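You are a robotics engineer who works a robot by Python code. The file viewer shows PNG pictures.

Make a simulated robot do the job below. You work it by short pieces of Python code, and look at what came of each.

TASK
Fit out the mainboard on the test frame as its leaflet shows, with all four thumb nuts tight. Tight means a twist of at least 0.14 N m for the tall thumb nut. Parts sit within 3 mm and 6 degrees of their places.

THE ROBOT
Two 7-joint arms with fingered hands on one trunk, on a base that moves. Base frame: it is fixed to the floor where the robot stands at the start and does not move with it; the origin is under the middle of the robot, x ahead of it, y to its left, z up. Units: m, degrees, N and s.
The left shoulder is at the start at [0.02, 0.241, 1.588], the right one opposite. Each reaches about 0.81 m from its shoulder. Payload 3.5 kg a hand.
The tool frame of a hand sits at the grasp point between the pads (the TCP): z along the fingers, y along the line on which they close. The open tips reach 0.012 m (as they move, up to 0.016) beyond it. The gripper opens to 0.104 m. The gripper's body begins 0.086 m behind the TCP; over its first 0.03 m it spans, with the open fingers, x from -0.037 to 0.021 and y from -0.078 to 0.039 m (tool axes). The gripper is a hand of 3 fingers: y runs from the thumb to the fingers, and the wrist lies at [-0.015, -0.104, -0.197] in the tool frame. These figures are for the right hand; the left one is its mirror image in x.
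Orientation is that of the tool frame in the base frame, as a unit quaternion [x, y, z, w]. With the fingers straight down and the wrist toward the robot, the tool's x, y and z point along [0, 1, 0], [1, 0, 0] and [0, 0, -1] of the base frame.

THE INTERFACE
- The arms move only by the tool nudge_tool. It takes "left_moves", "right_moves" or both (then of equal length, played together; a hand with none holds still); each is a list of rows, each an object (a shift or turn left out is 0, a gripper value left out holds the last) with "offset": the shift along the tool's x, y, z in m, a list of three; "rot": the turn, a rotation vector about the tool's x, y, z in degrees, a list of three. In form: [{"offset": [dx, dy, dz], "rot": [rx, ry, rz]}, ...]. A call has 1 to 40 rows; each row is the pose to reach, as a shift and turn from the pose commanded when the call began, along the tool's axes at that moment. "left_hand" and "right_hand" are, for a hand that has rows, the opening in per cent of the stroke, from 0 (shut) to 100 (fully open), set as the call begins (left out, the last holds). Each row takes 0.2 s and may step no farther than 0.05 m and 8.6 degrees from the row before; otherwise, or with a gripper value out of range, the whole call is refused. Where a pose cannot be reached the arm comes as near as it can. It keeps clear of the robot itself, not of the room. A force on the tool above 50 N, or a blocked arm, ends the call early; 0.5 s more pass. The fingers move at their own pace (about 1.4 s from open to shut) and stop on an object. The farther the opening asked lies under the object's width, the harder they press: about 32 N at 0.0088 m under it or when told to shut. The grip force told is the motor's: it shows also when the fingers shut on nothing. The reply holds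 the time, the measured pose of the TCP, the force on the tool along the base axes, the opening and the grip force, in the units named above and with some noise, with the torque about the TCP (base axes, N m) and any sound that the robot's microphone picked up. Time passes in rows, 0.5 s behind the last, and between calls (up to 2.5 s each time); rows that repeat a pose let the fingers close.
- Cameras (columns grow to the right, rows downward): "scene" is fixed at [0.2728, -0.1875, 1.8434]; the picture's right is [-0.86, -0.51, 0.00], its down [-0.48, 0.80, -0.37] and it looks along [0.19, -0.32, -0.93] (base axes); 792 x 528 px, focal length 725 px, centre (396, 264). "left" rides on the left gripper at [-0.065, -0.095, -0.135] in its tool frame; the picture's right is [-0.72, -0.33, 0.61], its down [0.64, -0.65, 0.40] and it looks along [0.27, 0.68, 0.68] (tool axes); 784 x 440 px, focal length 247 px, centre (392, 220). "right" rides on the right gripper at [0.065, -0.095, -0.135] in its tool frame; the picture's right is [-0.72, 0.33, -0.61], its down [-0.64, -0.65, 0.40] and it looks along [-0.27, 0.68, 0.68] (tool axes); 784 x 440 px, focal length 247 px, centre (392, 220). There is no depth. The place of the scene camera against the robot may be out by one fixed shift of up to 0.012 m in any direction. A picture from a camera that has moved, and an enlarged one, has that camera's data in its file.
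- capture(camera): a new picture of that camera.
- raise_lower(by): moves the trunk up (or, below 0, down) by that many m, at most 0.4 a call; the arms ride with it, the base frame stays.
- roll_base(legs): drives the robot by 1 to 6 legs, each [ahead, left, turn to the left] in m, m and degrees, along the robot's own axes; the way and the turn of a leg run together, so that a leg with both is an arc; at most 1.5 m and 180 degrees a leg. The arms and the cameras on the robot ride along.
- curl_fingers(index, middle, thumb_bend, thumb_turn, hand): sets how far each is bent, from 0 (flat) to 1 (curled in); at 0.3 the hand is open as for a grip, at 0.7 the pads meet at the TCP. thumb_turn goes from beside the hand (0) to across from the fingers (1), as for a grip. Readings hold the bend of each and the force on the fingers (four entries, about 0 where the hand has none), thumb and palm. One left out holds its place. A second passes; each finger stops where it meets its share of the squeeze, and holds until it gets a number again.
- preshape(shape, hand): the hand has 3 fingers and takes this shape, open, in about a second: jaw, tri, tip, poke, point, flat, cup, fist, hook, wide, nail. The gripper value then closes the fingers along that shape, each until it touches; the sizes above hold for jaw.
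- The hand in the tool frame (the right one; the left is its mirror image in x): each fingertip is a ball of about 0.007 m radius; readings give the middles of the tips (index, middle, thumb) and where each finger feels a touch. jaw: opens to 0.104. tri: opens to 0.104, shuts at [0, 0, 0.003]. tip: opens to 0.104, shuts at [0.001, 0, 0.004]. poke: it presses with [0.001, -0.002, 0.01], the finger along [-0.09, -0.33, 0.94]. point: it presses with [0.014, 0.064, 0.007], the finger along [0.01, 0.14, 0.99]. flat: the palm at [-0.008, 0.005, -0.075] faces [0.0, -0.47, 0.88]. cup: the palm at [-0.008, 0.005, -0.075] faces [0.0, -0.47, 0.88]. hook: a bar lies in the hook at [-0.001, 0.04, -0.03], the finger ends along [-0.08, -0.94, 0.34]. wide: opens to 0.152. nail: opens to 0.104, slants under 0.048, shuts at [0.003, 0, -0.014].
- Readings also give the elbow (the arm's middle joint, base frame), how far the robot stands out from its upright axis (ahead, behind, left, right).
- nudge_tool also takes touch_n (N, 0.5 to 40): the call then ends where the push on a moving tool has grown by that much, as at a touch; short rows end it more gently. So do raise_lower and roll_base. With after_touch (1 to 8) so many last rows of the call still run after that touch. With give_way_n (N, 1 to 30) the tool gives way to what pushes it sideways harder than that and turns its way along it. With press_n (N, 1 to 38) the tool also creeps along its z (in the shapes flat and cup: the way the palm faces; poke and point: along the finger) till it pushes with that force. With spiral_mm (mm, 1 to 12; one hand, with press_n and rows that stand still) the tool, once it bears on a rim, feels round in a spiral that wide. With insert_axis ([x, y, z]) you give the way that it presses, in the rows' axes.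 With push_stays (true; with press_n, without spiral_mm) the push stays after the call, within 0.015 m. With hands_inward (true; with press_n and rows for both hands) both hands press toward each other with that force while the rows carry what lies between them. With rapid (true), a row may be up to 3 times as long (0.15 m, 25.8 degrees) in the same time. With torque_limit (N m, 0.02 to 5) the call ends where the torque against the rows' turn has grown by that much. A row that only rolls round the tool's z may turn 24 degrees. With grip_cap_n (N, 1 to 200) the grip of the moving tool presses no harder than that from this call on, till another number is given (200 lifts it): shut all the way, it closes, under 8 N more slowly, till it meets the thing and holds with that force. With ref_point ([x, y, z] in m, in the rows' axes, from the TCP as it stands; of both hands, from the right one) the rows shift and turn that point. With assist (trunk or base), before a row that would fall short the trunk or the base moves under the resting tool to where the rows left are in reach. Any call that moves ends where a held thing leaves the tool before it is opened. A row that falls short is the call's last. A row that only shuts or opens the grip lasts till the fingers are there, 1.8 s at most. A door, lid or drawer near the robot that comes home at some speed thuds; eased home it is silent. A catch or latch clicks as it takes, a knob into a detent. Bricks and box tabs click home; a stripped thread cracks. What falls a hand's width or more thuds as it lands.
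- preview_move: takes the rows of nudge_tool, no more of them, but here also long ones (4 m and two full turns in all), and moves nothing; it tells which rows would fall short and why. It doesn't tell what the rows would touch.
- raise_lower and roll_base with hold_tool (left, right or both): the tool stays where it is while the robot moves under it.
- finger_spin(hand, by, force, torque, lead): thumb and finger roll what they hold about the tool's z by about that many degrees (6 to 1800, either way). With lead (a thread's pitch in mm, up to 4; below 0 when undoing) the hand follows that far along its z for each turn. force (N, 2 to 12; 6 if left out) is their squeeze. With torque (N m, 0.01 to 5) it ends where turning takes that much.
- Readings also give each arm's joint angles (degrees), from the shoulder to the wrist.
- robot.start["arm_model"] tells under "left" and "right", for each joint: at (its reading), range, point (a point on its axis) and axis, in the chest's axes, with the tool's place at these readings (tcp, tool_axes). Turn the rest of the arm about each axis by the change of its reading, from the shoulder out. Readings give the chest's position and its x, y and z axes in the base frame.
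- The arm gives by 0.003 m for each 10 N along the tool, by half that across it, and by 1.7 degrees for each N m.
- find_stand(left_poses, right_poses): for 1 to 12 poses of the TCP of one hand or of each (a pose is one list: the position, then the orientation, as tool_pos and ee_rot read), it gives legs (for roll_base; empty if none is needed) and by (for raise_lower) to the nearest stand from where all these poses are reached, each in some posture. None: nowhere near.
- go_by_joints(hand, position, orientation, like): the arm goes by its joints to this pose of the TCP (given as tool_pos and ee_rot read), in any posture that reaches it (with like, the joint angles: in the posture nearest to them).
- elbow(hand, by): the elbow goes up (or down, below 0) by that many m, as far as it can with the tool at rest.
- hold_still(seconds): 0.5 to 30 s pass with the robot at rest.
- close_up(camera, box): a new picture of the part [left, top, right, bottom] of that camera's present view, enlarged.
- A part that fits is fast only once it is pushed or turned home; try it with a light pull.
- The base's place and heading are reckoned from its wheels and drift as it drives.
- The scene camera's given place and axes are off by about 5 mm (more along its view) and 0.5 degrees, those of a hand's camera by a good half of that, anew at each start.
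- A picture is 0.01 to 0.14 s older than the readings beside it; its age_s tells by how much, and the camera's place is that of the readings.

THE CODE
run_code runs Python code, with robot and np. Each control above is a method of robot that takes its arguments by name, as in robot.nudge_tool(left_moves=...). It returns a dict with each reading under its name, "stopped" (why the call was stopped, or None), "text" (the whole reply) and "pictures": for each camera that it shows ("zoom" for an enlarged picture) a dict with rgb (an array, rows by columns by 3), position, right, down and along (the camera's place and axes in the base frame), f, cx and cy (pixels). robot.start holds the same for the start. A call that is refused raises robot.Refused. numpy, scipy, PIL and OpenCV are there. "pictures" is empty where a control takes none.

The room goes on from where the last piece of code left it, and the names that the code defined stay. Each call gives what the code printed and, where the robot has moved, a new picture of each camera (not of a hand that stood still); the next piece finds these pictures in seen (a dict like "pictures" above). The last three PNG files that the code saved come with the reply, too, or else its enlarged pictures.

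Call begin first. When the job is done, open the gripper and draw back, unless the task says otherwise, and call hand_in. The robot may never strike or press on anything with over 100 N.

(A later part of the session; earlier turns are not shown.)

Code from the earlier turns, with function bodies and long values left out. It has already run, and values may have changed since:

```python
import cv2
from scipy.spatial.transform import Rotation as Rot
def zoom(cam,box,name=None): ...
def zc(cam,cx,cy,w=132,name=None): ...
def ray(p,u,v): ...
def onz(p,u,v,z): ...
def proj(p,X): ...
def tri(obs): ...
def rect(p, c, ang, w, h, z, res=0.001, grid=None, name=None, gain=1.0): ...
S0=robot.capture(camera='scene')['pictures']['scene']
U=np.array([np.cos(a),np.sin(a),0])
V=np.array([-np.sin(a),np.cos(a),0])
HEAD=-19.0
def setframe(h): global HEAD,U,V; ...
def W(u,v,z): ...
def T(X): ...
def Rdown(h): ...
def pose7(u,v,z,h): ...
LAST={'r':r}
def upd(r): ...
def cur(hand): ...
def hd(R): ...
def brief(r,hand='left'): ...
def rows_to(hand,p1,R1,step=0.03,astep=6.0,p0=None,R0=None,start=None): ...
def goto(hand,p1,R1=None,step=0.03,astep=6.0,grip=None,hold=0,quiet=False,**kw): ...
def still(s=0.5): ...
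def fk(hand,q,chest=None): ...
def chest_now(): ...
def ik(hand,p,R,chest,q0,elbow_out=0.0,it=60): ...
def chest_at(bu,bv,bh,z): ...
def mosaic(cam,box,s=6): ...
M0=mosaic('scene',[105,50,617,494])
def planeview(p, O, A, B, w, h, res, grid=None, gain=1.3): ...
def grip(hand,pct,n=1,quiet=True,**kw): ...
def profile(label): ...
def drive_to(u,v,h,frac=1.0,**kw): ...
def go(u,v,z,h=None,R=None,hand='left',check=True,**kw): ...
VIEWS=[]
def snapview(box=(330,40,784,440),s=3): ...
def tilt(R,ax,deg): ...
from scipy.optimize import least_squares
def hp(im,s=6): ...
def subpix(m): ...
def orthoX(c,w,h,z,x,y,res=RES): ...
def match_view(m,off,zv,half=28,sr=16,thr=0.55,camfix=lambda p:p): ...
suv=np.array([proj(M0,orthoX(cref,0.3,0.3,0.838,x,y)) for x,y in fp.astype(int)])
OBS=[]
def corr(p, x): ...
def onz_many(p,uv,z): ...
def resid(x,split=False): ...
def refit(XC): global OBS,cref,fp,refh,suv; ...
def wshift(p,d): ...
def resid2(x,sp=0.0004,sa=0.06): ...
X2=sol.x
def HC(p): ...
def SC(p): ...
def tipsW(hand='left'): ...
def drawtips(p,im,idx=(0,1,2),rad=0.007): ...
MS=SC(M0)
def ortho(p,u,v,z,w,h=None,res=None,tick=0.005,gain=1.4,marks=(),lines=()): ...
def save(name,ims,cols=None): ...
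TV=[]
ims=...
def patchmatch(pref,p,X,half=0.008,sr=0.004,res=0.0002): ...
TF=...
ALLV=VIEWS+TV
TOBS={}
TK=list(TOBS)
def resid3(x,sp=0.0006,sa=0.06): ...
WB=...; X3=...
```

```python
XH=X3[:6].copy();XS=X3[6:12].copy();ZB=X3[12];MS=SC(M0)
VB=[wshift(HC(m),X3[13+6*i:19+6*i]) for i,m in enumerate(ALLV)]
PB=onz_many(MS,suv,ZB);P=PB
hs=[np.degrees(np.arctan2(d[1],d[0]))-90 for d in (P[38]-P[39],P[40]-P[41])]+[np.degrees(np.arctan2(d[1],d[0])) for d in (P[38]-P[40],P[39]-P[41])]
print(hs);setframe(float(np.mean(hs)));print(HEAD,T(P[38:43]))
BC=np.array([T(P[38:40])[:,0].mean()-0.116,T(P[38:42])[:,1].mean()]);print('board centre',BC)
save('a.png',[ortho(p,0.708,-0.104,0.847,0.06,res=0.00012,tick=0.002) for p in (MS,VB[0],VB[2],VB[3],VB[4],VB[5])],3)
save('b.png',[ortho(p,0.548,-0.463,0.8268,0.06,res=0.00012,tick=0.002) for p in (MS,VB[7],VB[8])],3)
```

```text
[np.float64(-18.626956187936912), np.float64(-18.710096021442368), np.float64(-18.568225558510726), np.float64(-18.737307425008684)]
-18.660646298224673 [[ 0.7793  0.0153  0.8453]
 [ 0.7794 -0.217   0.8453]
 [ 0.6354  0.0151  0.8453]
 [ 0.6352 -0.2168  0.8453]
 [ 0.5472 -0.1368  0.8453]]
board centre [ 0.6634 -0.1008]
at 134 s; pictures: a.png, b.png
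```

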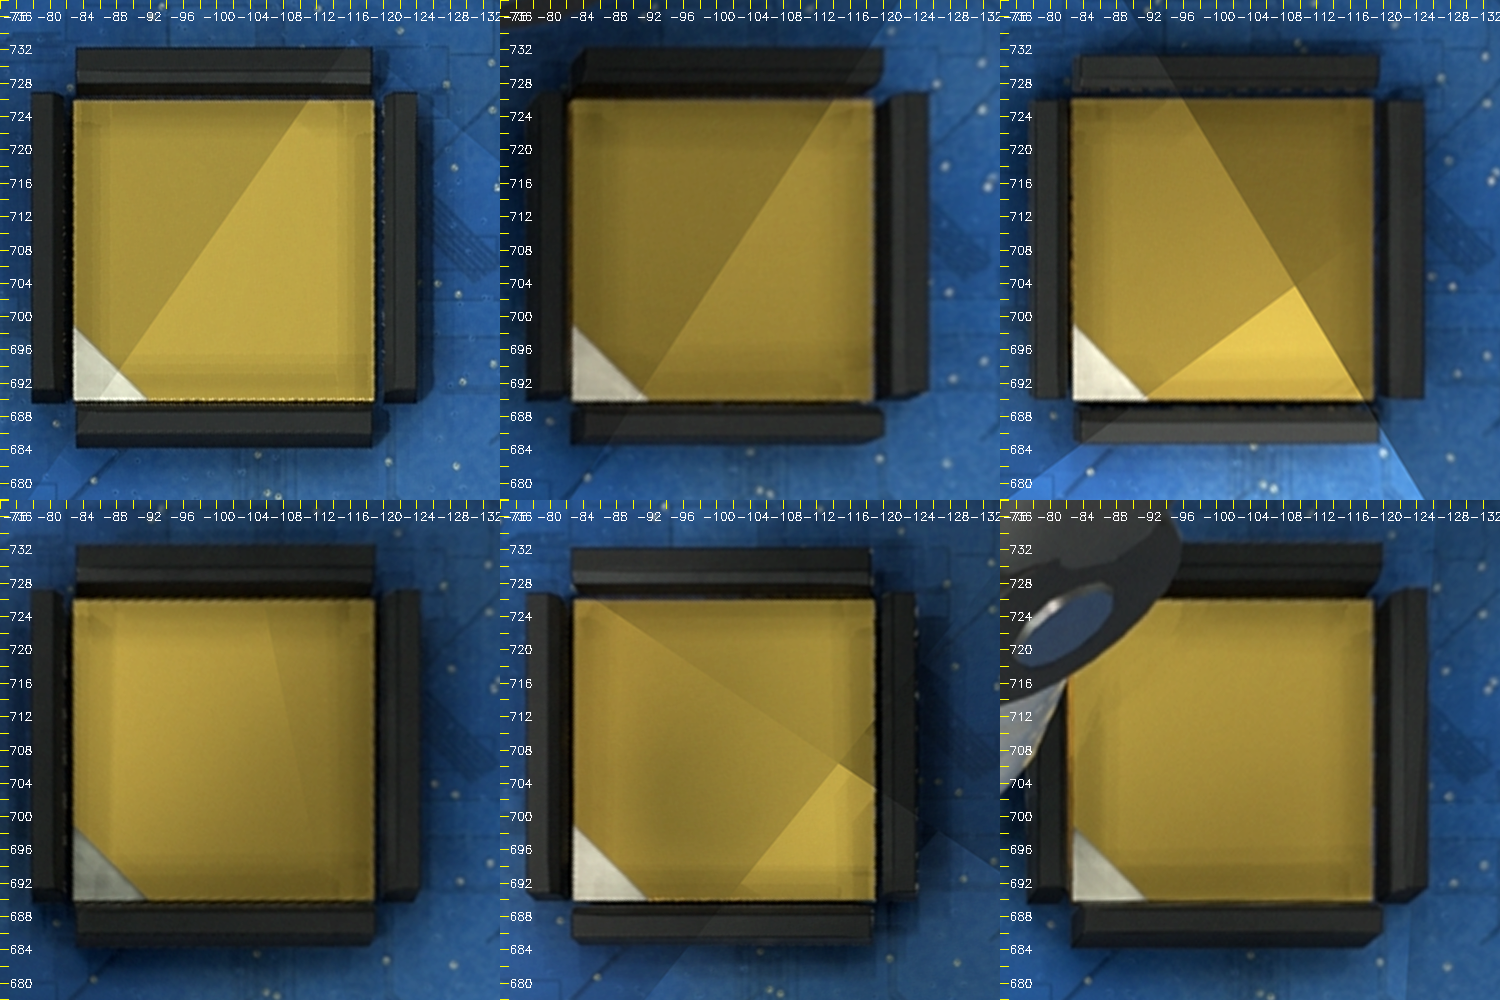

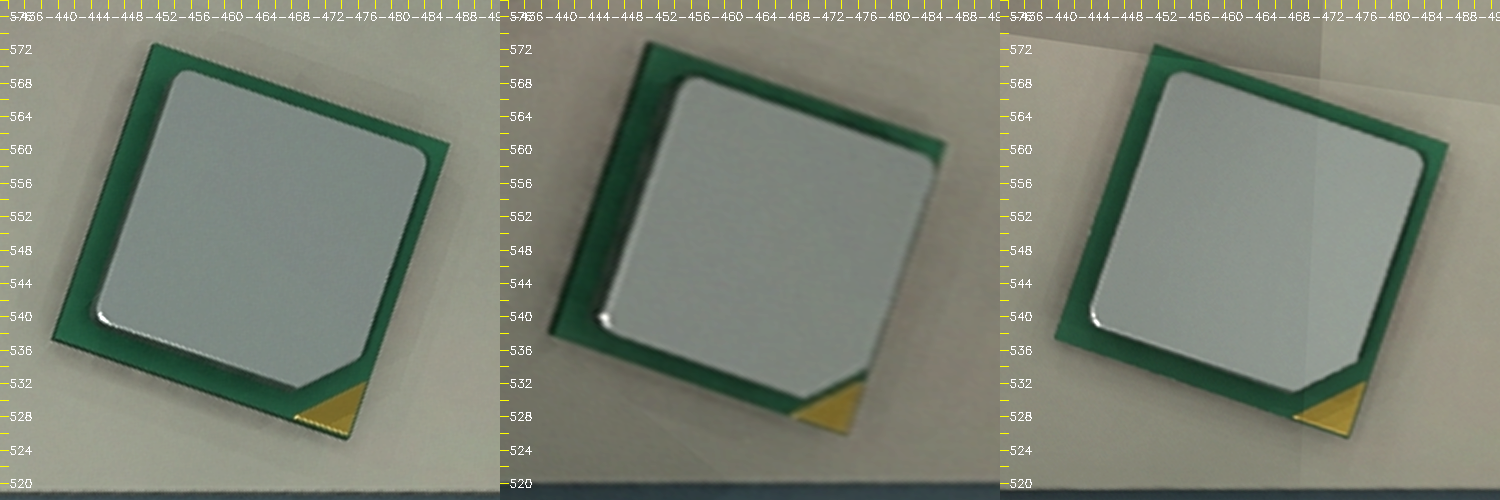

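```python
ZT=0.8252
r=upd(robot.preshape(shape='nail',hand='left'))
r=grip('left',46,n=5,quiet=False);print(r['left_fingertips'])
try:
    r=go(0.5492,-0.4632,0.92,-18.8);print(r['left_joint angles'],T(np.array(r['left_elbow'])))
    print(robot.preview_move(left_moves=rows_to('left',W(0.5492,-0.4632,0.815),Rdown(-18.8)))['text'])
except RuntimeError as e: print(e)
```

```text
L t137 uvz [ 0.7039 -0.3966  0.9508] hd -9.90 zax [0.29 0.51] F [ 0.2 -0.9 -0.5] Tq [0.03 0.   0.03] op 0.0471 gf 0.1 | stop: None ["left joints allow a turn about the tool's z of: [240.0, -20.0]", 'stops so far: 1']
[[-0.0005, 0.0308, -0.0142], [0.0095, -0.0044, -0.0468], [-0.0012, -0.0317, -0.0133]]
L t139 uvz [ 0.5471 -0.4634  0.9244] hd -18.72 zax [-0.08  0.08] F [-0.1 -0.4 -0.1] Tq [-0.    0.04  0.02] op 0.0471 gf 0.0 | stop: None ["left joints allow a turn about the tool's z of: [270.0, -10.0]", 'stops so far: 1']
[25.2, 1.4, -61.9, 115.0, -16.6, -109.6, 62.6] [ 0.4811 -0.1657  0.9975]
every row is in reach
left fingertips at the last pose, as now bent (base frame): [[0.397, -0.634, 0.826], [0.376, -0.605, 0.859], [0.348, -0.596, 0.826]]
at 139 s; pictures: scene, left
```

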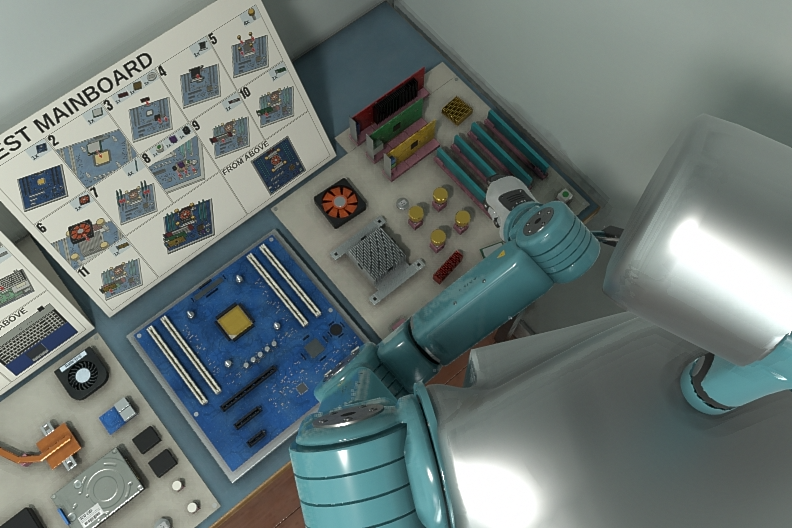

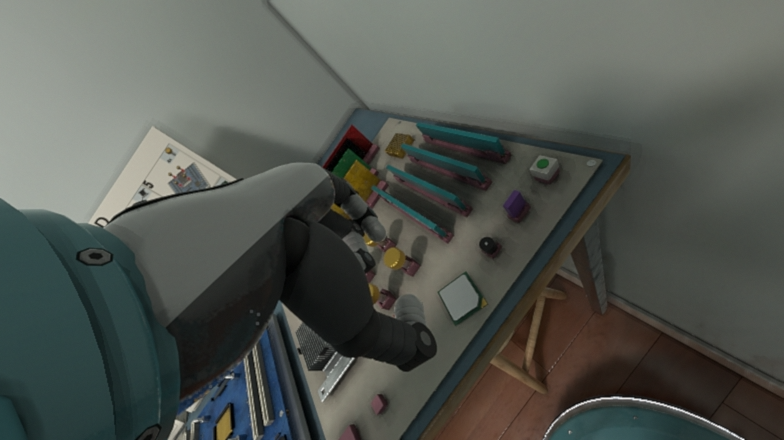

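```python
for i in range(3):
    r=still(0.5);brief(r)
print(r['chest position'],r['left_joint angles'])
print(robot.preview_move(left_moves=[{'offset':[0,0,0]}])['text'],tipsW())
```

```text
L t139 uvz [ 0.548  -0.4617  0.9228] hd -18.72 zax [-0.16  0.16] F [-0.7  0.3  0.7] Tq [0.05 0.04 0.03] op 0.0471 gf 0.0 | stop: None ['stops so far: 1']
L t140 uvz [ 0.5481 -0.4617  0.9228] hd -18.72 zax [-0.16  0.16] F [ 0.3 -0.4  0.4] Tq [0.01 0.03 0.02] op 0.0471 gf 0.1 | stop: None ['stops so far: 1']
L t140 uvz [ 0.5482 -0.4617  0.9228] hd -18.72 zax [-0.16  0.16] F [-1.3 -0.9  0.4] Tq [-0.01  0.02 -0.01] op 0.0471 gf 0.0 | stop: None ['stops so far: 1']
[0.1462, -0.3694, 1.2754] [25.2, 1.5, -61.7, 115.1, -16.4, -109.5, 62.5]
every row is in reach
left fingertips at the last pose, as now bent (base frame): [[0.396, -0.633, 0.935], [0.374, -0.604, 0.968], [0.346, -0.595, 0.936]] [[ 0.3959 -0.6319  0.9369]
 [ 0.3741 -0.6027  0.9696]
 [ 0.3458 -0.5946  0.9362]]
at 140 s; pictures: scene
```

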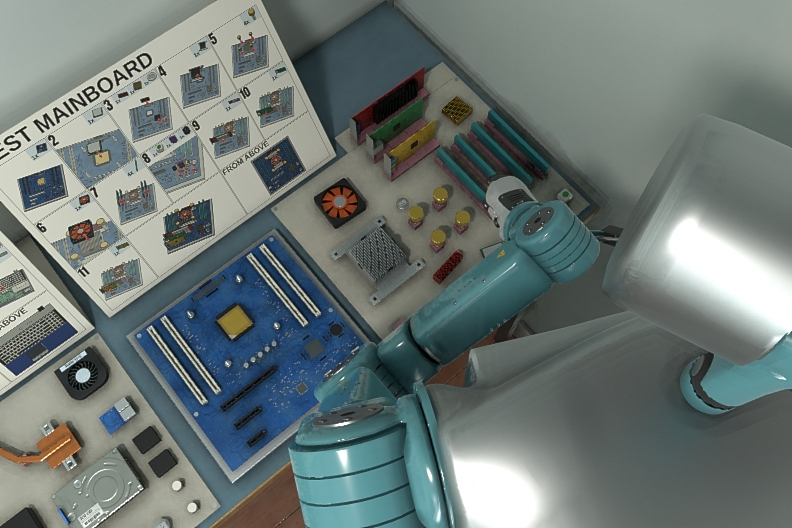

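```python
def fine(u,v,z,h=None,R=None,tol=0.0003,atol=0.15,n=5,hand='left',verbose=False,gain=1.0):
    if R is None: R=Rdown(h)
    tp=W(u,v,z)
    for i in range(n):
        p,R0=cur(hand);e=tp-p;ea=Rot.from_matrix(R0.T@R).as_rotvec(degrees=True)
        if verbose: print('  err',T(e)*1000,ea)
        if np.abs(e).max()<tol and np.abs(ea).max()<atol: break
        assert np.linalg.norm(e)<0.012 and np.linalg.norm(ea)<5
        row={'offset':[float(x) for x in gain*R0.T@e],'rot':[float(x) for x in gain*ea]}
        r=upd(robot.nudge_tool(**{hand+'_moves':[row]*3}))
        if r['stopped']: break
    brief(LAST['r'],hand);return LAST['r']
def handzoom(X,w=130,name=None):
    p=HC(robot.capture(camera='left')['pictures']['left']);uv=proj(p,X)
    return HC(zc('left',uv[0],uv[1],w,name))
def scenezoom(X,w=132,name=None):
    uv=proj(SC(S0),X);return SC(zc('scene',uv[0],uv[1],w,name))
def square(u,v,a,b,h):
    c,s=np.cos(np.radians(h)),np.sin(np.radians(h))
    return [(u+c*x-s*y,v+s*x+c*y) for x,y in ((a/2,b/2),(a/2,-b/2),(-a/2,-b/2),(-a/2,b/2))]
r=go(0.5492,-0.4632,0.84,-18.8,step=0.015,hold=2)
r=fine(0.5492,-0.4632,0.84,-18.8,verbose=True)
p=handzoom(W(0.5492,-0.4632,0.83),200,'a.png')
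tp=T(tipsW());print(tp)
save('b.png',ortho(p,0.549,-0.463,0.8268,0.08,res=0.00012,tick=0.002,marks=tp[[0,2]],lines=[square(0.5492,-0.4632,0.0375,0.0375,-18.8)]))
```

```text
L t142 uvz [ 0.5491 -0.4633  0.8387] hd -18.72 zax [-0.08  0.08] F [ 0.5  0.3 -1.2] Tq [ 0.01  0.01 -0.05] op 0.0471 gf 0.0 | stop: None ["left joints allow a turn about the tool's z of: [250.0, -20.0]", 'stops so far: 1']
  err [0.1071 0.0647 1.3   ] [-0.1028 -0.0507  0.078 ]
  err [-0.8428  0.3771  0.6   ] [0.2576 0.2549 0.1808]
  err [ 1.2083  1.492  -1.    ] [-0.0507  0.1028 -0.3317]
  err [0.0431 0.2541 0.2   ] [-0.1028 -0.0507  0.078 ]
L t144 uvz [ 0.5492 -0.4635  0.8398] hd -18.72 zax [-0.08  0.08] F [ 0.3 -0.4 -0.5] Tq [-0.03 -0.01  0.02] op 0.0471 gf 0.1 | stop: None ["left joints allow a turn about the tool's z of: [250.0, -20.0]", 'stops so far: 1']
[[ 0.5782 -0.4738  0.8539]
 [ 0.5481 -0.4531  0.8866]
 [ 0.5188 -0.4544  0.8532]]
at 144 s; pictures: scene, left, a.png, b.png
```

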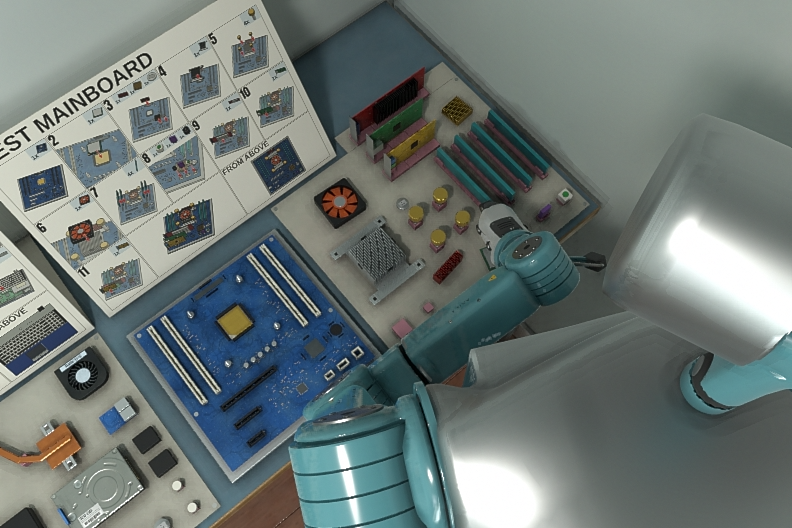

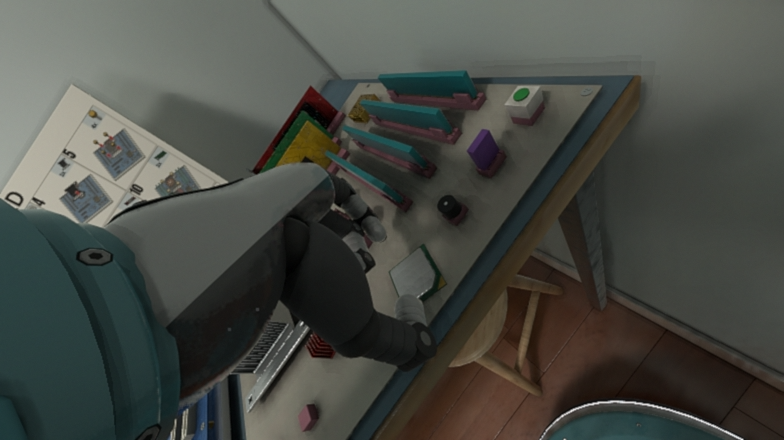

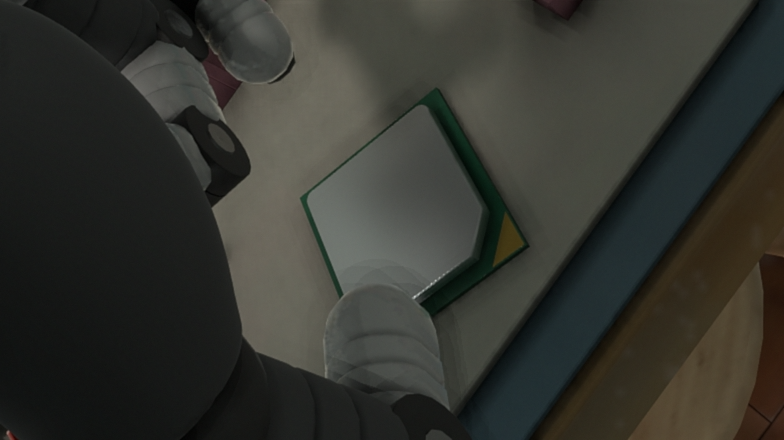

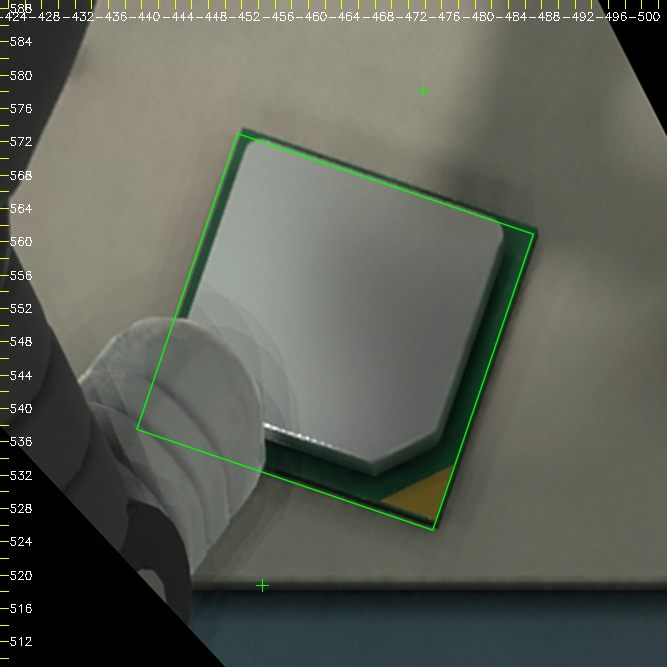

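```python
def fingers(r=None):
    r=r or LAST['r'];print('   tips',r['left_fingertips'],'ff',r['left_finger forces'],[ (k,v) for k,v in r.items() if 'touch' in k and k.startswith('left')])
ZR=[{'offset':[0,0,0]}]
r=go(0.5503,-0.4630,0.8235,-18.8,step=0.004,hold=2,touch_n=3)
r=fine(0.5503,-0.4630,0.8235,-18.8,tol=0.0005,atol=0.3)
r=upd(robot.nudge_tool(left_moves=ZR*8,press_n=3));brief(r);fingers()
p=handzoom(W(0.5492,-0.4632,0.83),160,'a.png')
```

```text
L t146 uvz [ 0.5511 -0.4631  0.8246] hd -18.72 zax [-0.16  0.16] F [-0.6  0.4 -0.5] Tq [-0.01 -0.03  0.03] op 0.0471 gf 0.1 | stop: None ["left joints allow a turn about the tool's z of: [250.0, -20.0]", 'stops so far: 1']
L t149 uvz [ 0.5497 -0.461   0.8221] hd -18.62 zax [0.08 0.41] F [ 1.1  0.5 -1.2] Tq [-0.    0.01  0.  ] op 0.0471 gf 0.0 | stop: None ["left joints allow a turn about the tool's z of: [250.0, -20.0]", 'stops so far: 1']
L t151 uvz [ 0.551  -0.464   0.8162] hd -18.62 zax [-0.    0.32] F [-0.3 -0.9  2.2] Tq [0.03 0.07 0.05] op 0.0477 gf 0.0 | stop: None ["left joints allow a turn about the tool's z of: [250.0, -20.0]", 'stops so far: 1']
   tips [[-0.0005, 0.0308, -0.0142], [0.0095, -0.0044, -0.0468], [-0.0006, -0.0316, -0.0134]] ff [0.1, 0.1, 0.0, 0.0, 2.5, 0.1] [('left_touch', [None, None, [0.0028, -0.0274, -0.0063]])]
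at 151 s; pictures: scene, left, a.png
```

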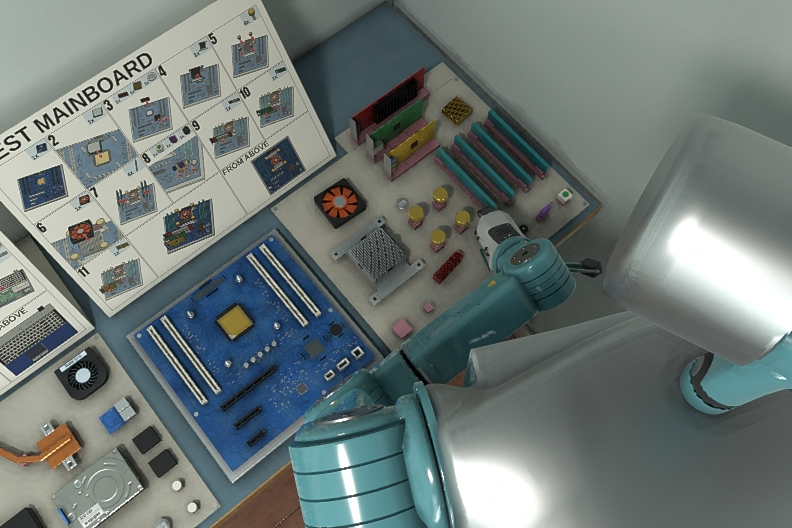

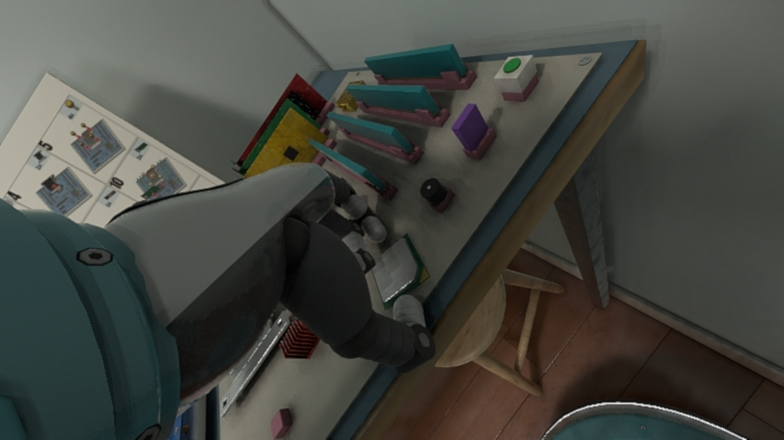

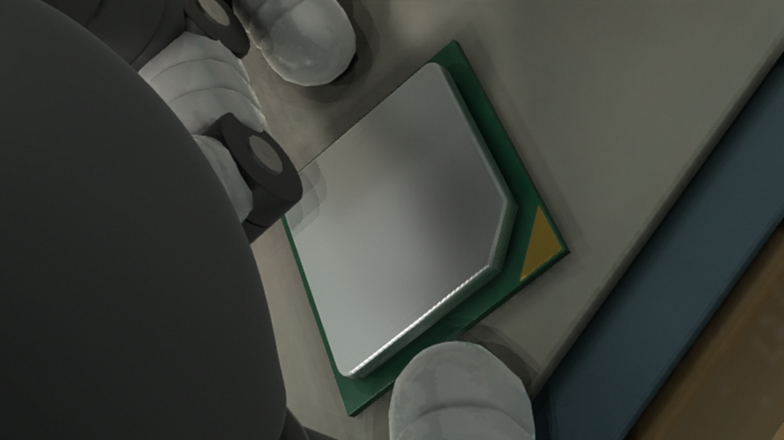

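```python
r=upd(robot.nudge_tool(left_moves=[{'rot':[0.4*min(i+1,3),0,0]} for i in range(8)],press_n=3));brief(r);fingers()
```

```text
L t153 uvz [ 0.5514 -0.4639  0.8162] hd -19.03 zax [-0.81  0.33] F [-1.  -0.2  3.7] Tq [-0.04 -0.1   0.  ] op 0.0476 gf 0.0 | stop: None ["left joints allow a turn about the tool's z of: [240.0, -20.0]", 'stops so far: 1']
   tips [[-0.0005, 0.0308, -0.0142], [0.0095, -0.0044, -0.0468], [-0.0006, -0.0316, -0.0134]] ff [3.3, 0.0, 0.0, 0.0, 0.1, 0.0] [('left_touch', [[-0.0033, 0.0283, -0.0071], None, None])]
at 153 s; pictures: scene
```

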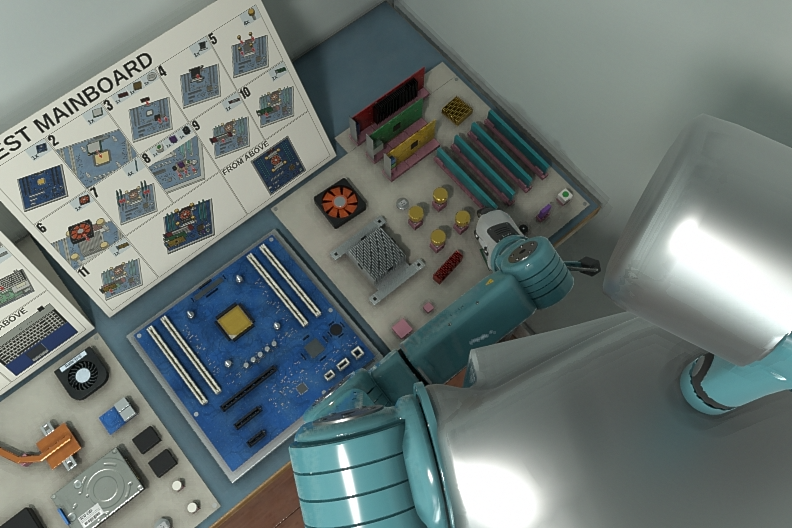

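```python
r=upd(robot.nudge_tool(left_moves=[{'rot':[-0.25*min(i+1,2),0,0]} for i in range(6)],press_n=3));brief(r);fingers()
r=upd(robot.nudge_tool(left_moves=ZR*12,left_hand=0,grip_cap_n=5,press_n=3));brief(r);fingers()
p=handzoom(W(0.5492,-0.4632,0.83),160,'a.png')
```

```text
L t154 uvz [ 0.5509 -0.4638  0.8164] hd -18.98 zax [-0.32  0.33] F [-0.5 -0.4  2.9] Tq [-0.06 -0.1   0.02] op 0.0479 gf 0.0 | stop: None ["left joints allow a turn about the tool's z of: [240.0, -20.0]", 'stops so far: 1']
   tips [[-0.0005, 0.0308, -0.0142], [0.0095, -0.0044, -0.0468], [0.0003, -0.0319, -0.0139]] ff [3.1, 0.1, 0.0, 0.0, 0.0, 0.0] [('left_touch', [[-0.0037, 0.0279, -0.0065], None, None])]
L t158 uvz [ 0.5506 -0.4637  0.8158] hd -18.98 zax [-0.4   0.41] F [0.3 0.5 2.4] Tq [ 0.01  0.03 -0.01] op 0.0323 gf 5.0 | stop: None ["left joints allow a turn about the tool's z of: [240.0, -20.0]", 'stops so far: 1']
   tips [[-0.0015, 0.0216, -0.0143], [0.0091, -0.0043, -0.0566], [-0.0017, -0.0247, -0.0148]] ff [6.9, 0.0, 0.0, 0.1, 5.7, 0.0] [('left_touch', [[0.0008, 0.0182, -0.0077], None, [0.0022, -0.021, -0.0075]])]
at 158 s; pictures: scene, left, a.png
```

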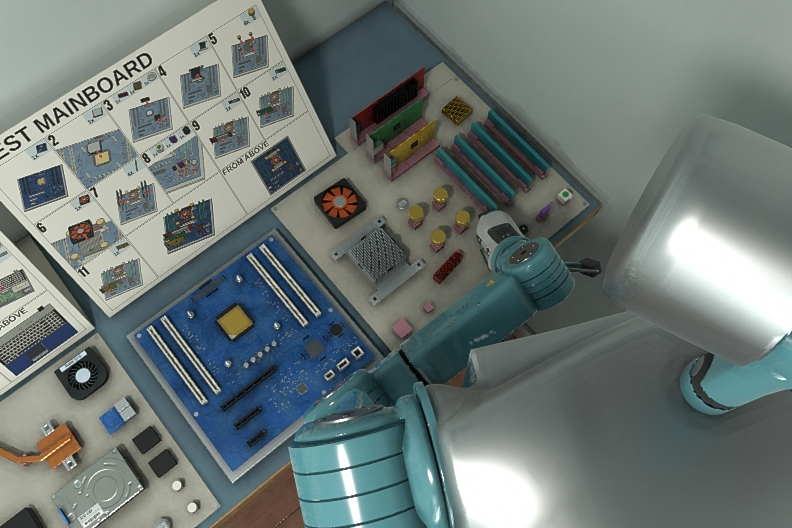

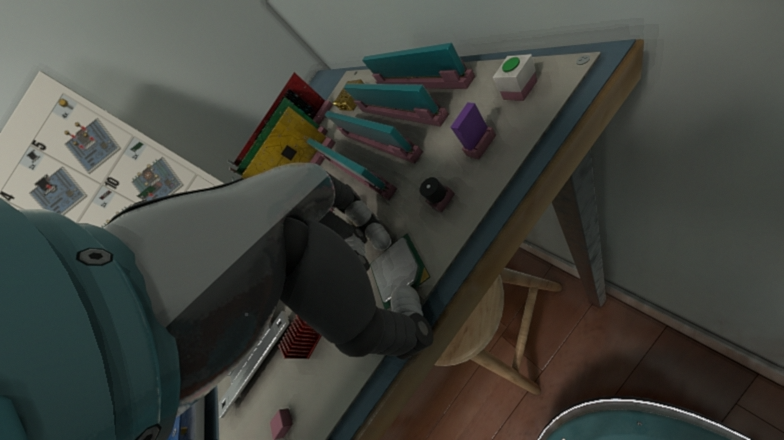

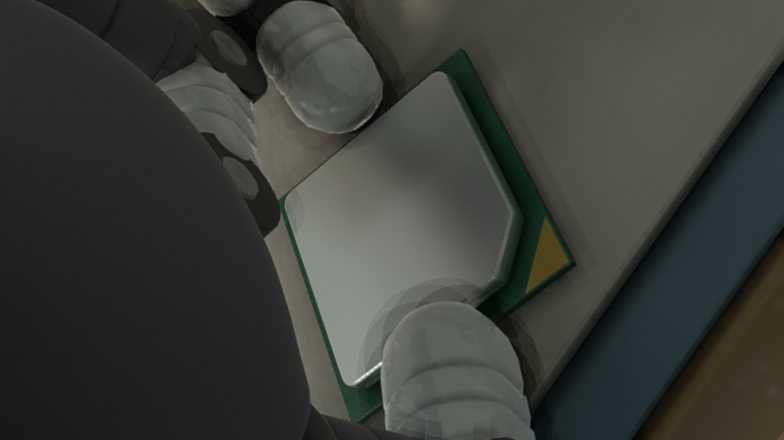

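```python
def rel(du=0,dv=0,dz=0,n=1,hold=1,hand='left',quiet=False,**kw):
    p,R=cur(hand);d=R.T@W(du,dv,dz)
    rows=[{'offset':[float(x) for x in d*(i+1)/n]} for i in range(n)];rows+=[rows[-1]]*hold
    r=upd(robot.nudge_tool(**{hand+'_moves':rows},**kw))
    if not quiet: brief(r,hand)
    return r
r=rel(dz=0.008,n=2);fingers()
p,R=cur('left');pz=handzoom(p+R@np.array([0,0,-0.009]),160,'a.png')
```

```text
L t159 uvz [ 0.5511 -0.4625  0.8237] hd -18.98 zax [-0.65  0.33] F [ 0.5 -1.2  0. ] Tq [-0.05 -0.02 -0.04] op 0.0316 gf 4.9 | stop: None ["left joints allow a turn about the tool's z of: [250.0, -20.0]", 'stops so far: 1']
   tips [[-0.0027, 0.0217, -0.0139], [0.0091, -0.0043, -0.0566], [-0.0017, -0.0247, -0.0148]] ff [4.7, 0.0, 0.0, 0.0, 4.7, 0.0] [('left_touch', [[0.0032, 0.0181, -0.0071], None, [0.002, -0.0203, -0.0067]])]
at 159 s; pictures: scene, left, a.png
```

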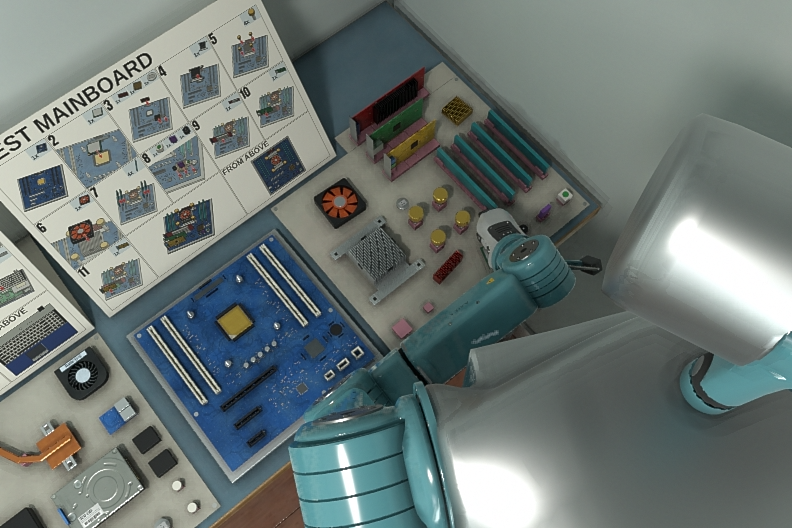

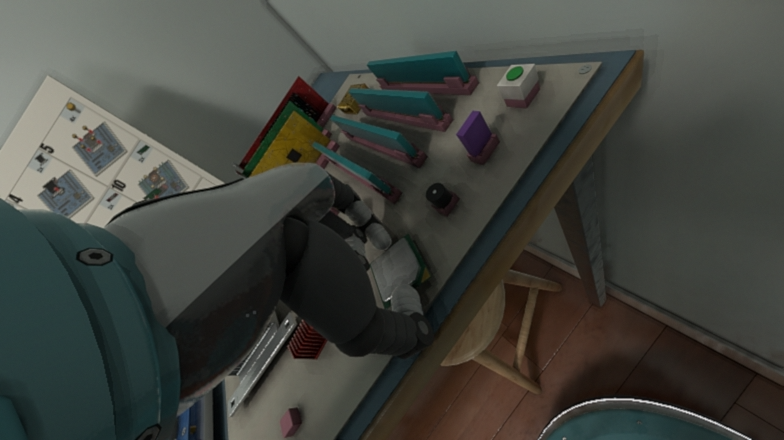

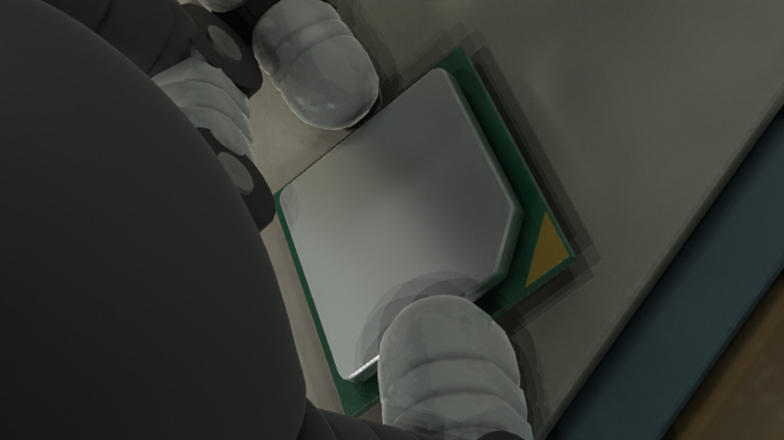

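```python
r=rel(dz=0.07,n=9);fingers()
r=go(0.62,-0.30,0.90,-55,step=0.012,astep=3);fingers()
r=go(0.708,-0.1008,0.885,-90,step=0.012,astep=3,hold=3);fingers()
p,R=cur('left');pz=handzoom(p+R@np.array([0,0,-0.009]),160,'a.png');ps=scenezoom(p,132,'b.png')
```

```text
L t161 uvz [ 0.5489 -0.4626  0.8947] hd -18.98 zax [-0.57  0.41] F [-0.1 -0.1 -0.4] Tq [-0.05 -0.02 -0.01] op 0.0316 gf 4.6 | stop: None ["left joints allow a turn about the tool's z of: [260.0, -20.0]", 'stops so far: 1']
   tips [[-0.0027, 0.0217, -0.0139], [0.0091, -0.0043, -0.0566], [-0.0017, -0.0247, -0.0148]] ff [4.8, 0.0, 0.0, 0.0, 4.7, 0.0] [('left_touch', [[0.0036, 0.0179, -0.0068], None, [0.0016, -0.0202, -0.0075]])]
L t163 uvz [ 0.5616 -0.4335  0.8943] hd -25.80 zax [-0.45  0.52] F [-0.1  0.6  0.1] Tq [-0.01  0.01  0.  ] op 0.0177 gf 0.1 | stop: stopped in row 5 (left hand): the held thing left the tool; the commanded pose is now the measured one ["left joints allow a turn about the tool's z of: [260.0, -30.0]", 'stops so far: 1', 'stopped in row 5 (left hand): the held thing left the tool; the commanded pose is now the measured one']
   tips [[-0.0027, 0.0117, -0.0138], [0.0083, -0.0038, -0.048], [-0.0021, -0.018, -0.0147]] ff [0.0, 0.2, 0.1, 0.0, 0.0, 0.0] []
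L t170 uvz [ 0.7097 -0.1002  0.8849] hd -89.53 zax [ 0.36 -0.06] F [ 0.3 -0.4  0.3] Tq [ 0.    0.   -0.03] op 0.0 gf 4.8 | stop: None ["left joints allow a turn about the tool's z of: [150.0, -20.0]", 'stops so far: 1']
   tips [[-0.0043, 0.0031, -0.0141], [0.0085, -0.003, -0.0569], [-0.0027, -0.0077, -0.0149]] ff [0.0, 0.0, 0.0, 0.0, 0.1, 0.1] []
at 170 s; pictures: scene, left, a.png, b.png
```

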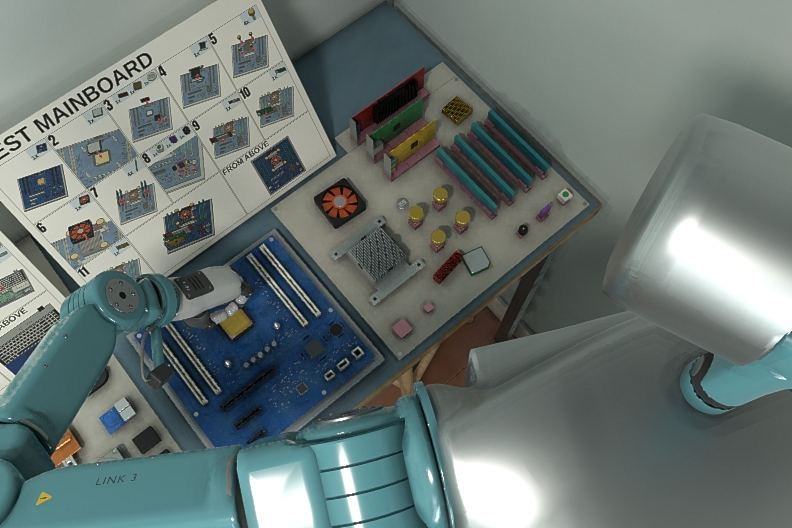

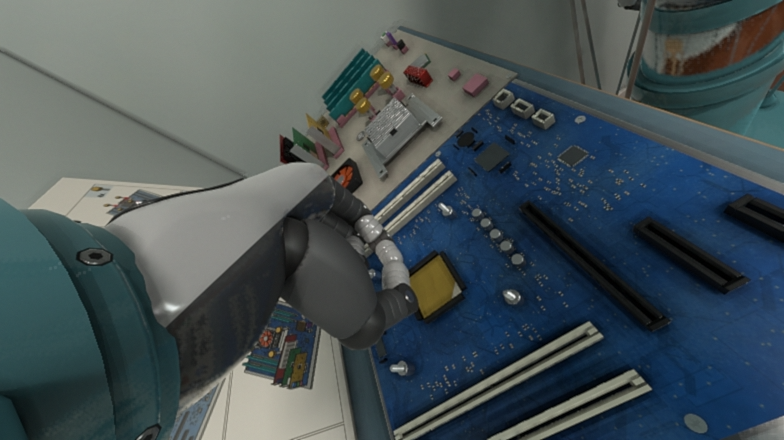

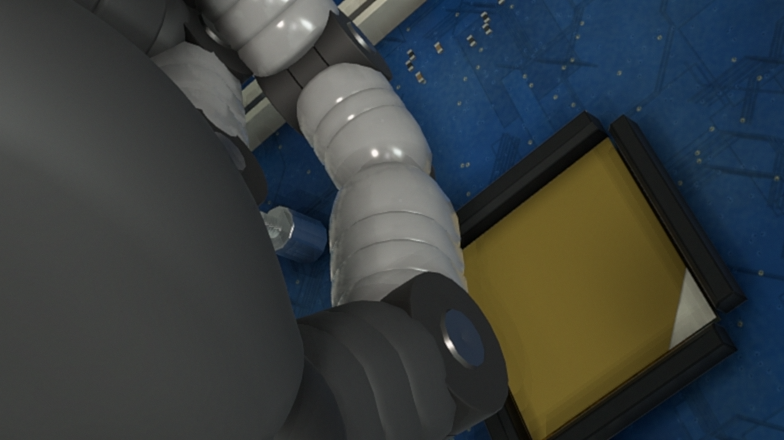

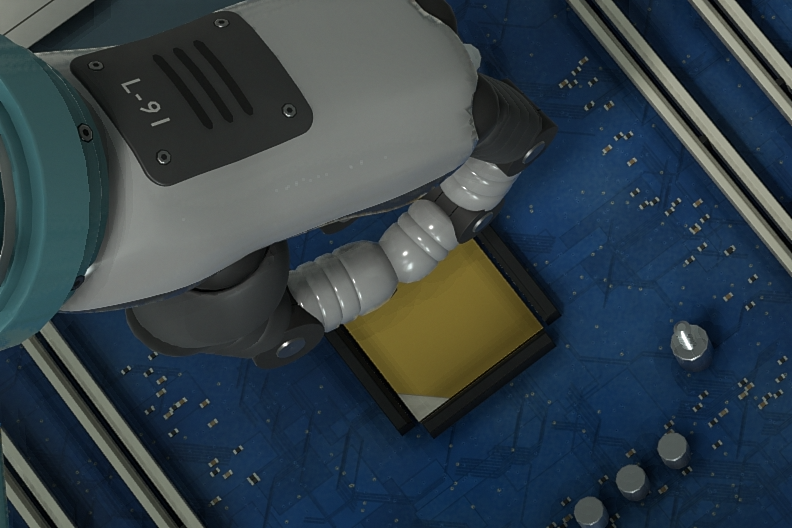

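```python
class Stop(Exception): pass
_goto=goto
def goto(*a,**k):
    r=_goto(*a,**k)
    if r['stopped'] and 'touch_n' not in k and 'torque_limit' not in k: raise Stop(r['stopped'])
    return r
ps=scenezoom(W(0.55,-0.42,0.83),132,'a.png')
save('b.png',[ortho(ps,0.555,-0.42,0.8268,0.11,0.09,res=0.00015,tick=0.005),ortho(MS,0.555,-0.42,0.8268,0.11,0.09,res=0.00015,tick=0.005)])
```

```text
at 170 s; pictures: a.png, b.png
```

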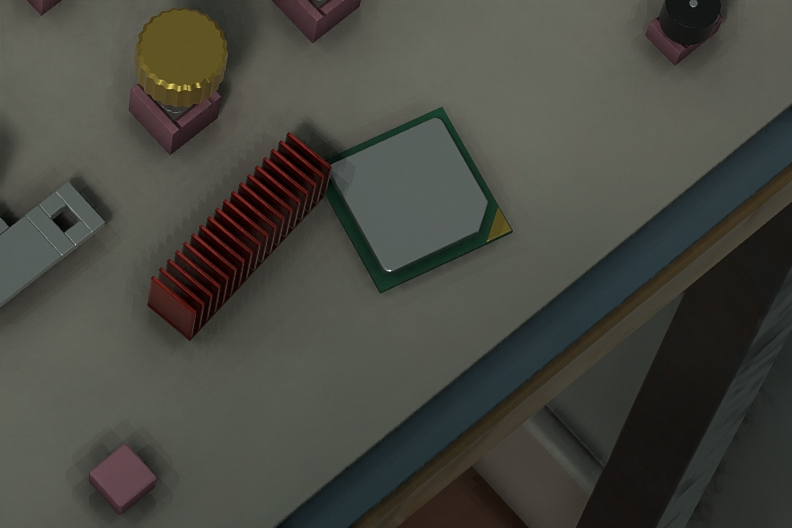

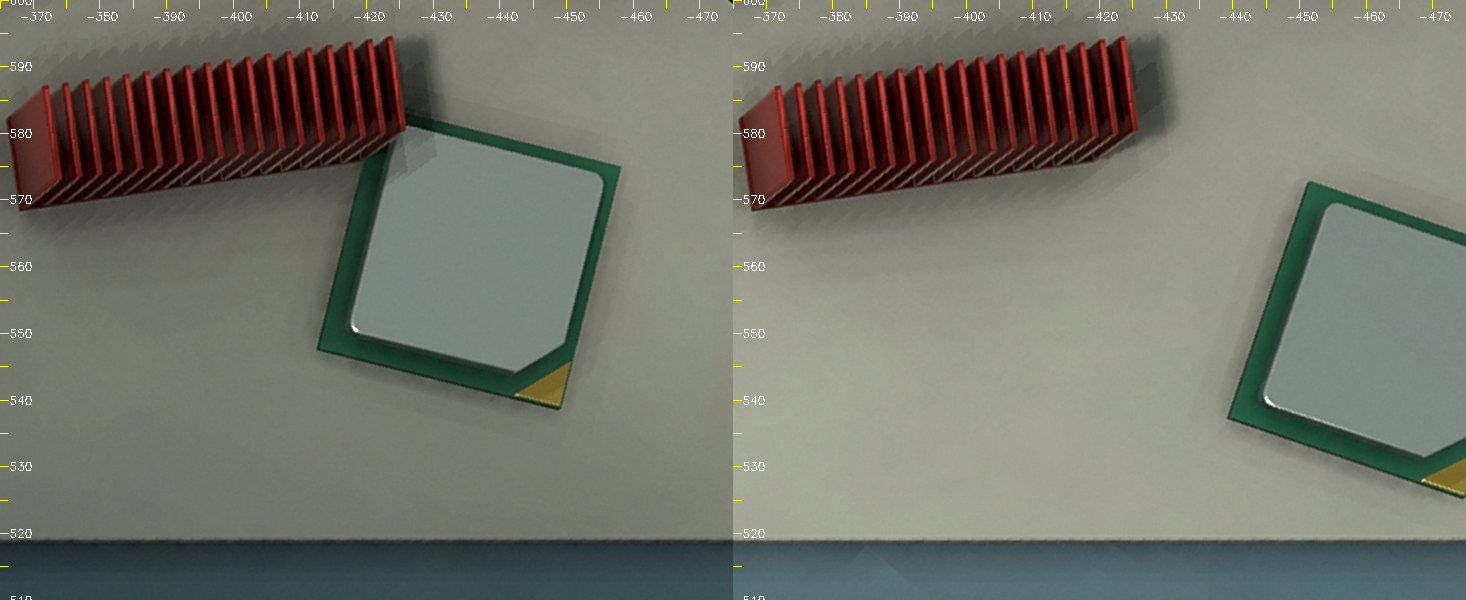

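```python
r=go(0.66,-0.2,0.93,-80)
r=upd(robot.preshape(shape='tip',hand='left'));r=grip('left',9,n=6,quiet=False);fingers()
r=go(0.5614,-0.4353,0.92,-55)
r=go(0.5614,-0.4353,0.848,-55,step=0.015,hold=3)
pz=handzoom(W(0.5614,-0.4353,0.83),200,'a.png');tp=T(tipsW());print(tp)
save('b.png',ortho(pz,0.5614,-0.4353,0.8268,0.08,res=0.00012,tick=0.002,marks=tp[[0,2]],lines=[square(0.5614,-0.4353,0.0375,0.0375,-13.7)]))
```

```text
L t171 uvz [ 0.6571 -0.1998  0.9306] hd -80.40 zax [-0.44 -0.11] F [-0.8 -0.3  0.6] Tq [ 0.01 -0.01  0.01] op 0.0 gf 5.0 | stop: None ["left joints allow a turn about the tool's z of: [200.0, -100.0]", 'stops so far: 1']
L t175 uvz [ 0.6572 -0.1994  0.9303] hd -80.51 zax [-0.44 -0.11] F [ 0.5 -0.2  0.3] Tq [-0.01  0.02 -0.01] op 0.0098 gf 0.0 | stop: None ["left joints allow a turn about the tool's z of: [200.0, -100.0]", 'stops so far: 1']
   tips [[-0.0016, 0.0105, 0.0038], [0.0092, -0.0028, -0.0463], [-0.0002, -0.0129, 0.0035]] ff [0.1, 0.0, 0.0, 0.0, 0.0, 0.0] []
L t177 uvz [ 0.562  -0.4371  0.9186] hd -54.90 zax [0.26 0.  ] F [-2.   0.3 -1.4] Tq [ 0.   -0.01  0.  ] op 0.0098 gf 0.0 | stop: None ["left joints allow a turn about the tool's z of: [230.0, -50.0]", 'stops so far: 1']
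L t179 uvz [ 0.563  -0.4333  0.8482] hd -54.90 zax [0.26 0.  ] F [-0.3 -0.5 -0.1] Tq [0.02 0.02 0.01] op 0.0098 gf 0.1 | stop: None ["left joints allow a turn about the tool's z of: [230.0, -70.0]", 'stops so far: 1']
[[ 0.5678 -0.4428  0.8444]
 [ 0.5688 -0.4257  0.8945]
 [ 0.5555 -0.4229  0.8447]]
at 179 s; pictures: scene, left, a.png, b.png
```

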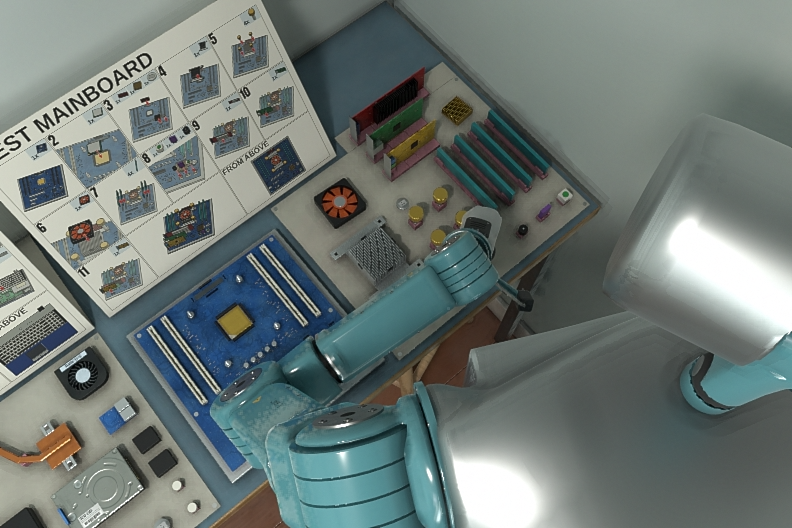

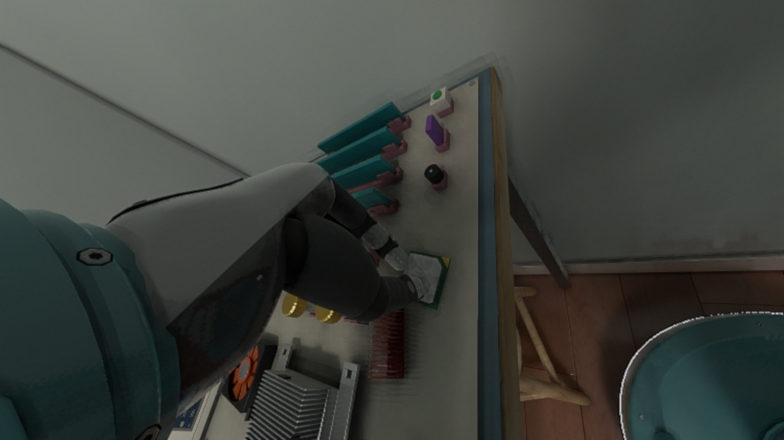

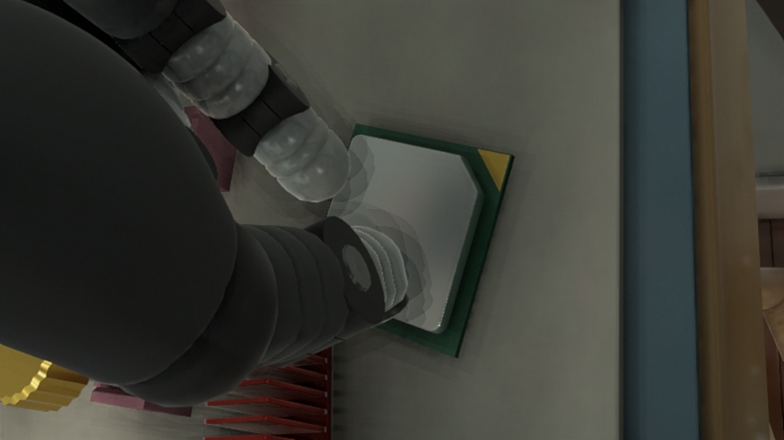

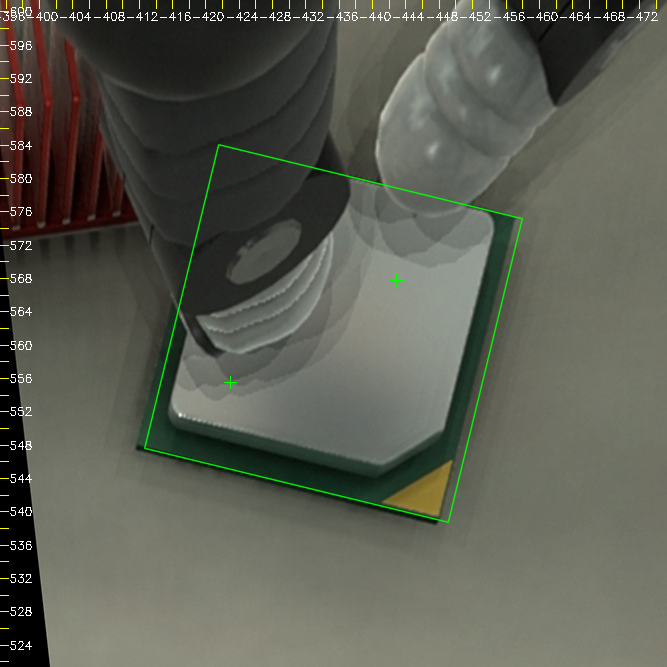

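```python
r=rel(dv=-0.001,dz=-0.006,n=3,touch_n=3)
r=upd(robot.nudge_tool(left_moves=ZR*8,press_n=4));brief(r);fingers()
p,R=cur('left');z0=p[2]
rows=rows_to('left',p+W(-0.011,-0.02,0),R,0.003);rows+=[rows[-1]]
r=upd(robot.nudge_tool(left_moves=rows,press_n=4));brief(r);fingers()
pz=handzoom(cur('left')[0],200,'a.png');tp=T(tipsW())
save('b.png',ortho(pz,0.55,-0.45,0.8268,0.08,res=0.00012,tick=0.002,marks=tp[[0,2]]))
```

```text
L t180 uvz [ 0.5641 -0.4341  0.8429] hd -54.90 zax [0.26 0.  ] F [0.3 0.  0. ] Tq [ 0.01 -0.02  0.05] op 0.0098 gf 0.0 | stop: None ["left joints allow a turn about the tool's z of: [220.0, -70.0]", 'stops so far: 1']
L t182 uvz [ 0.5632 -0.4348  0.84  ] hd -55.01 zax [ 0.15 -0.05] F [-0.7  1.2  5.9] Tq [0.06 0.07 0.01] op 0.0097 gf 0.1 | stop: None ["left joints allow a turn about the tool's z of: [220.0, -70.0]", 'stops so far: 1']
   tips [[-0.0016, 0.0105, 0.0038], [0.0092, -0.0028, -0.0463], [-0.0002, -0.0129, 0.0035]] ff [0.1, 0.0, 0.1, 0.1, 5.0, 0.1] [('left_touch', [None, None, [-0.0025, -0.0155, 0.0118]])]
L t184 uvz [ 0.5524 -0.4567  0.8401] hd -55.01 zax [0.26 0.  ] F [ 0.8 -0.1  4.2] Tq [ 0.05  0.01 -0.05] op 0.0115 gf 0.0 | stop: None ["left joints allow a turn about the tool's z of: [220.0, -60.0]", 'stops so far: 1']
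   tips [[-0.0016, 0.0117, 0.0045], [0.0095, -0.0039, -0.0473], [-0.0002, -0.0129, 0.0035]] ff [0.1, 0.1, 0.0, 0.0, 3.7, 0.0] [('left_touch', [None, None, [-0.0045, -0.0157, 0.0119]])]
at 184 s; pictures: scene, left, a.png, b.png
```

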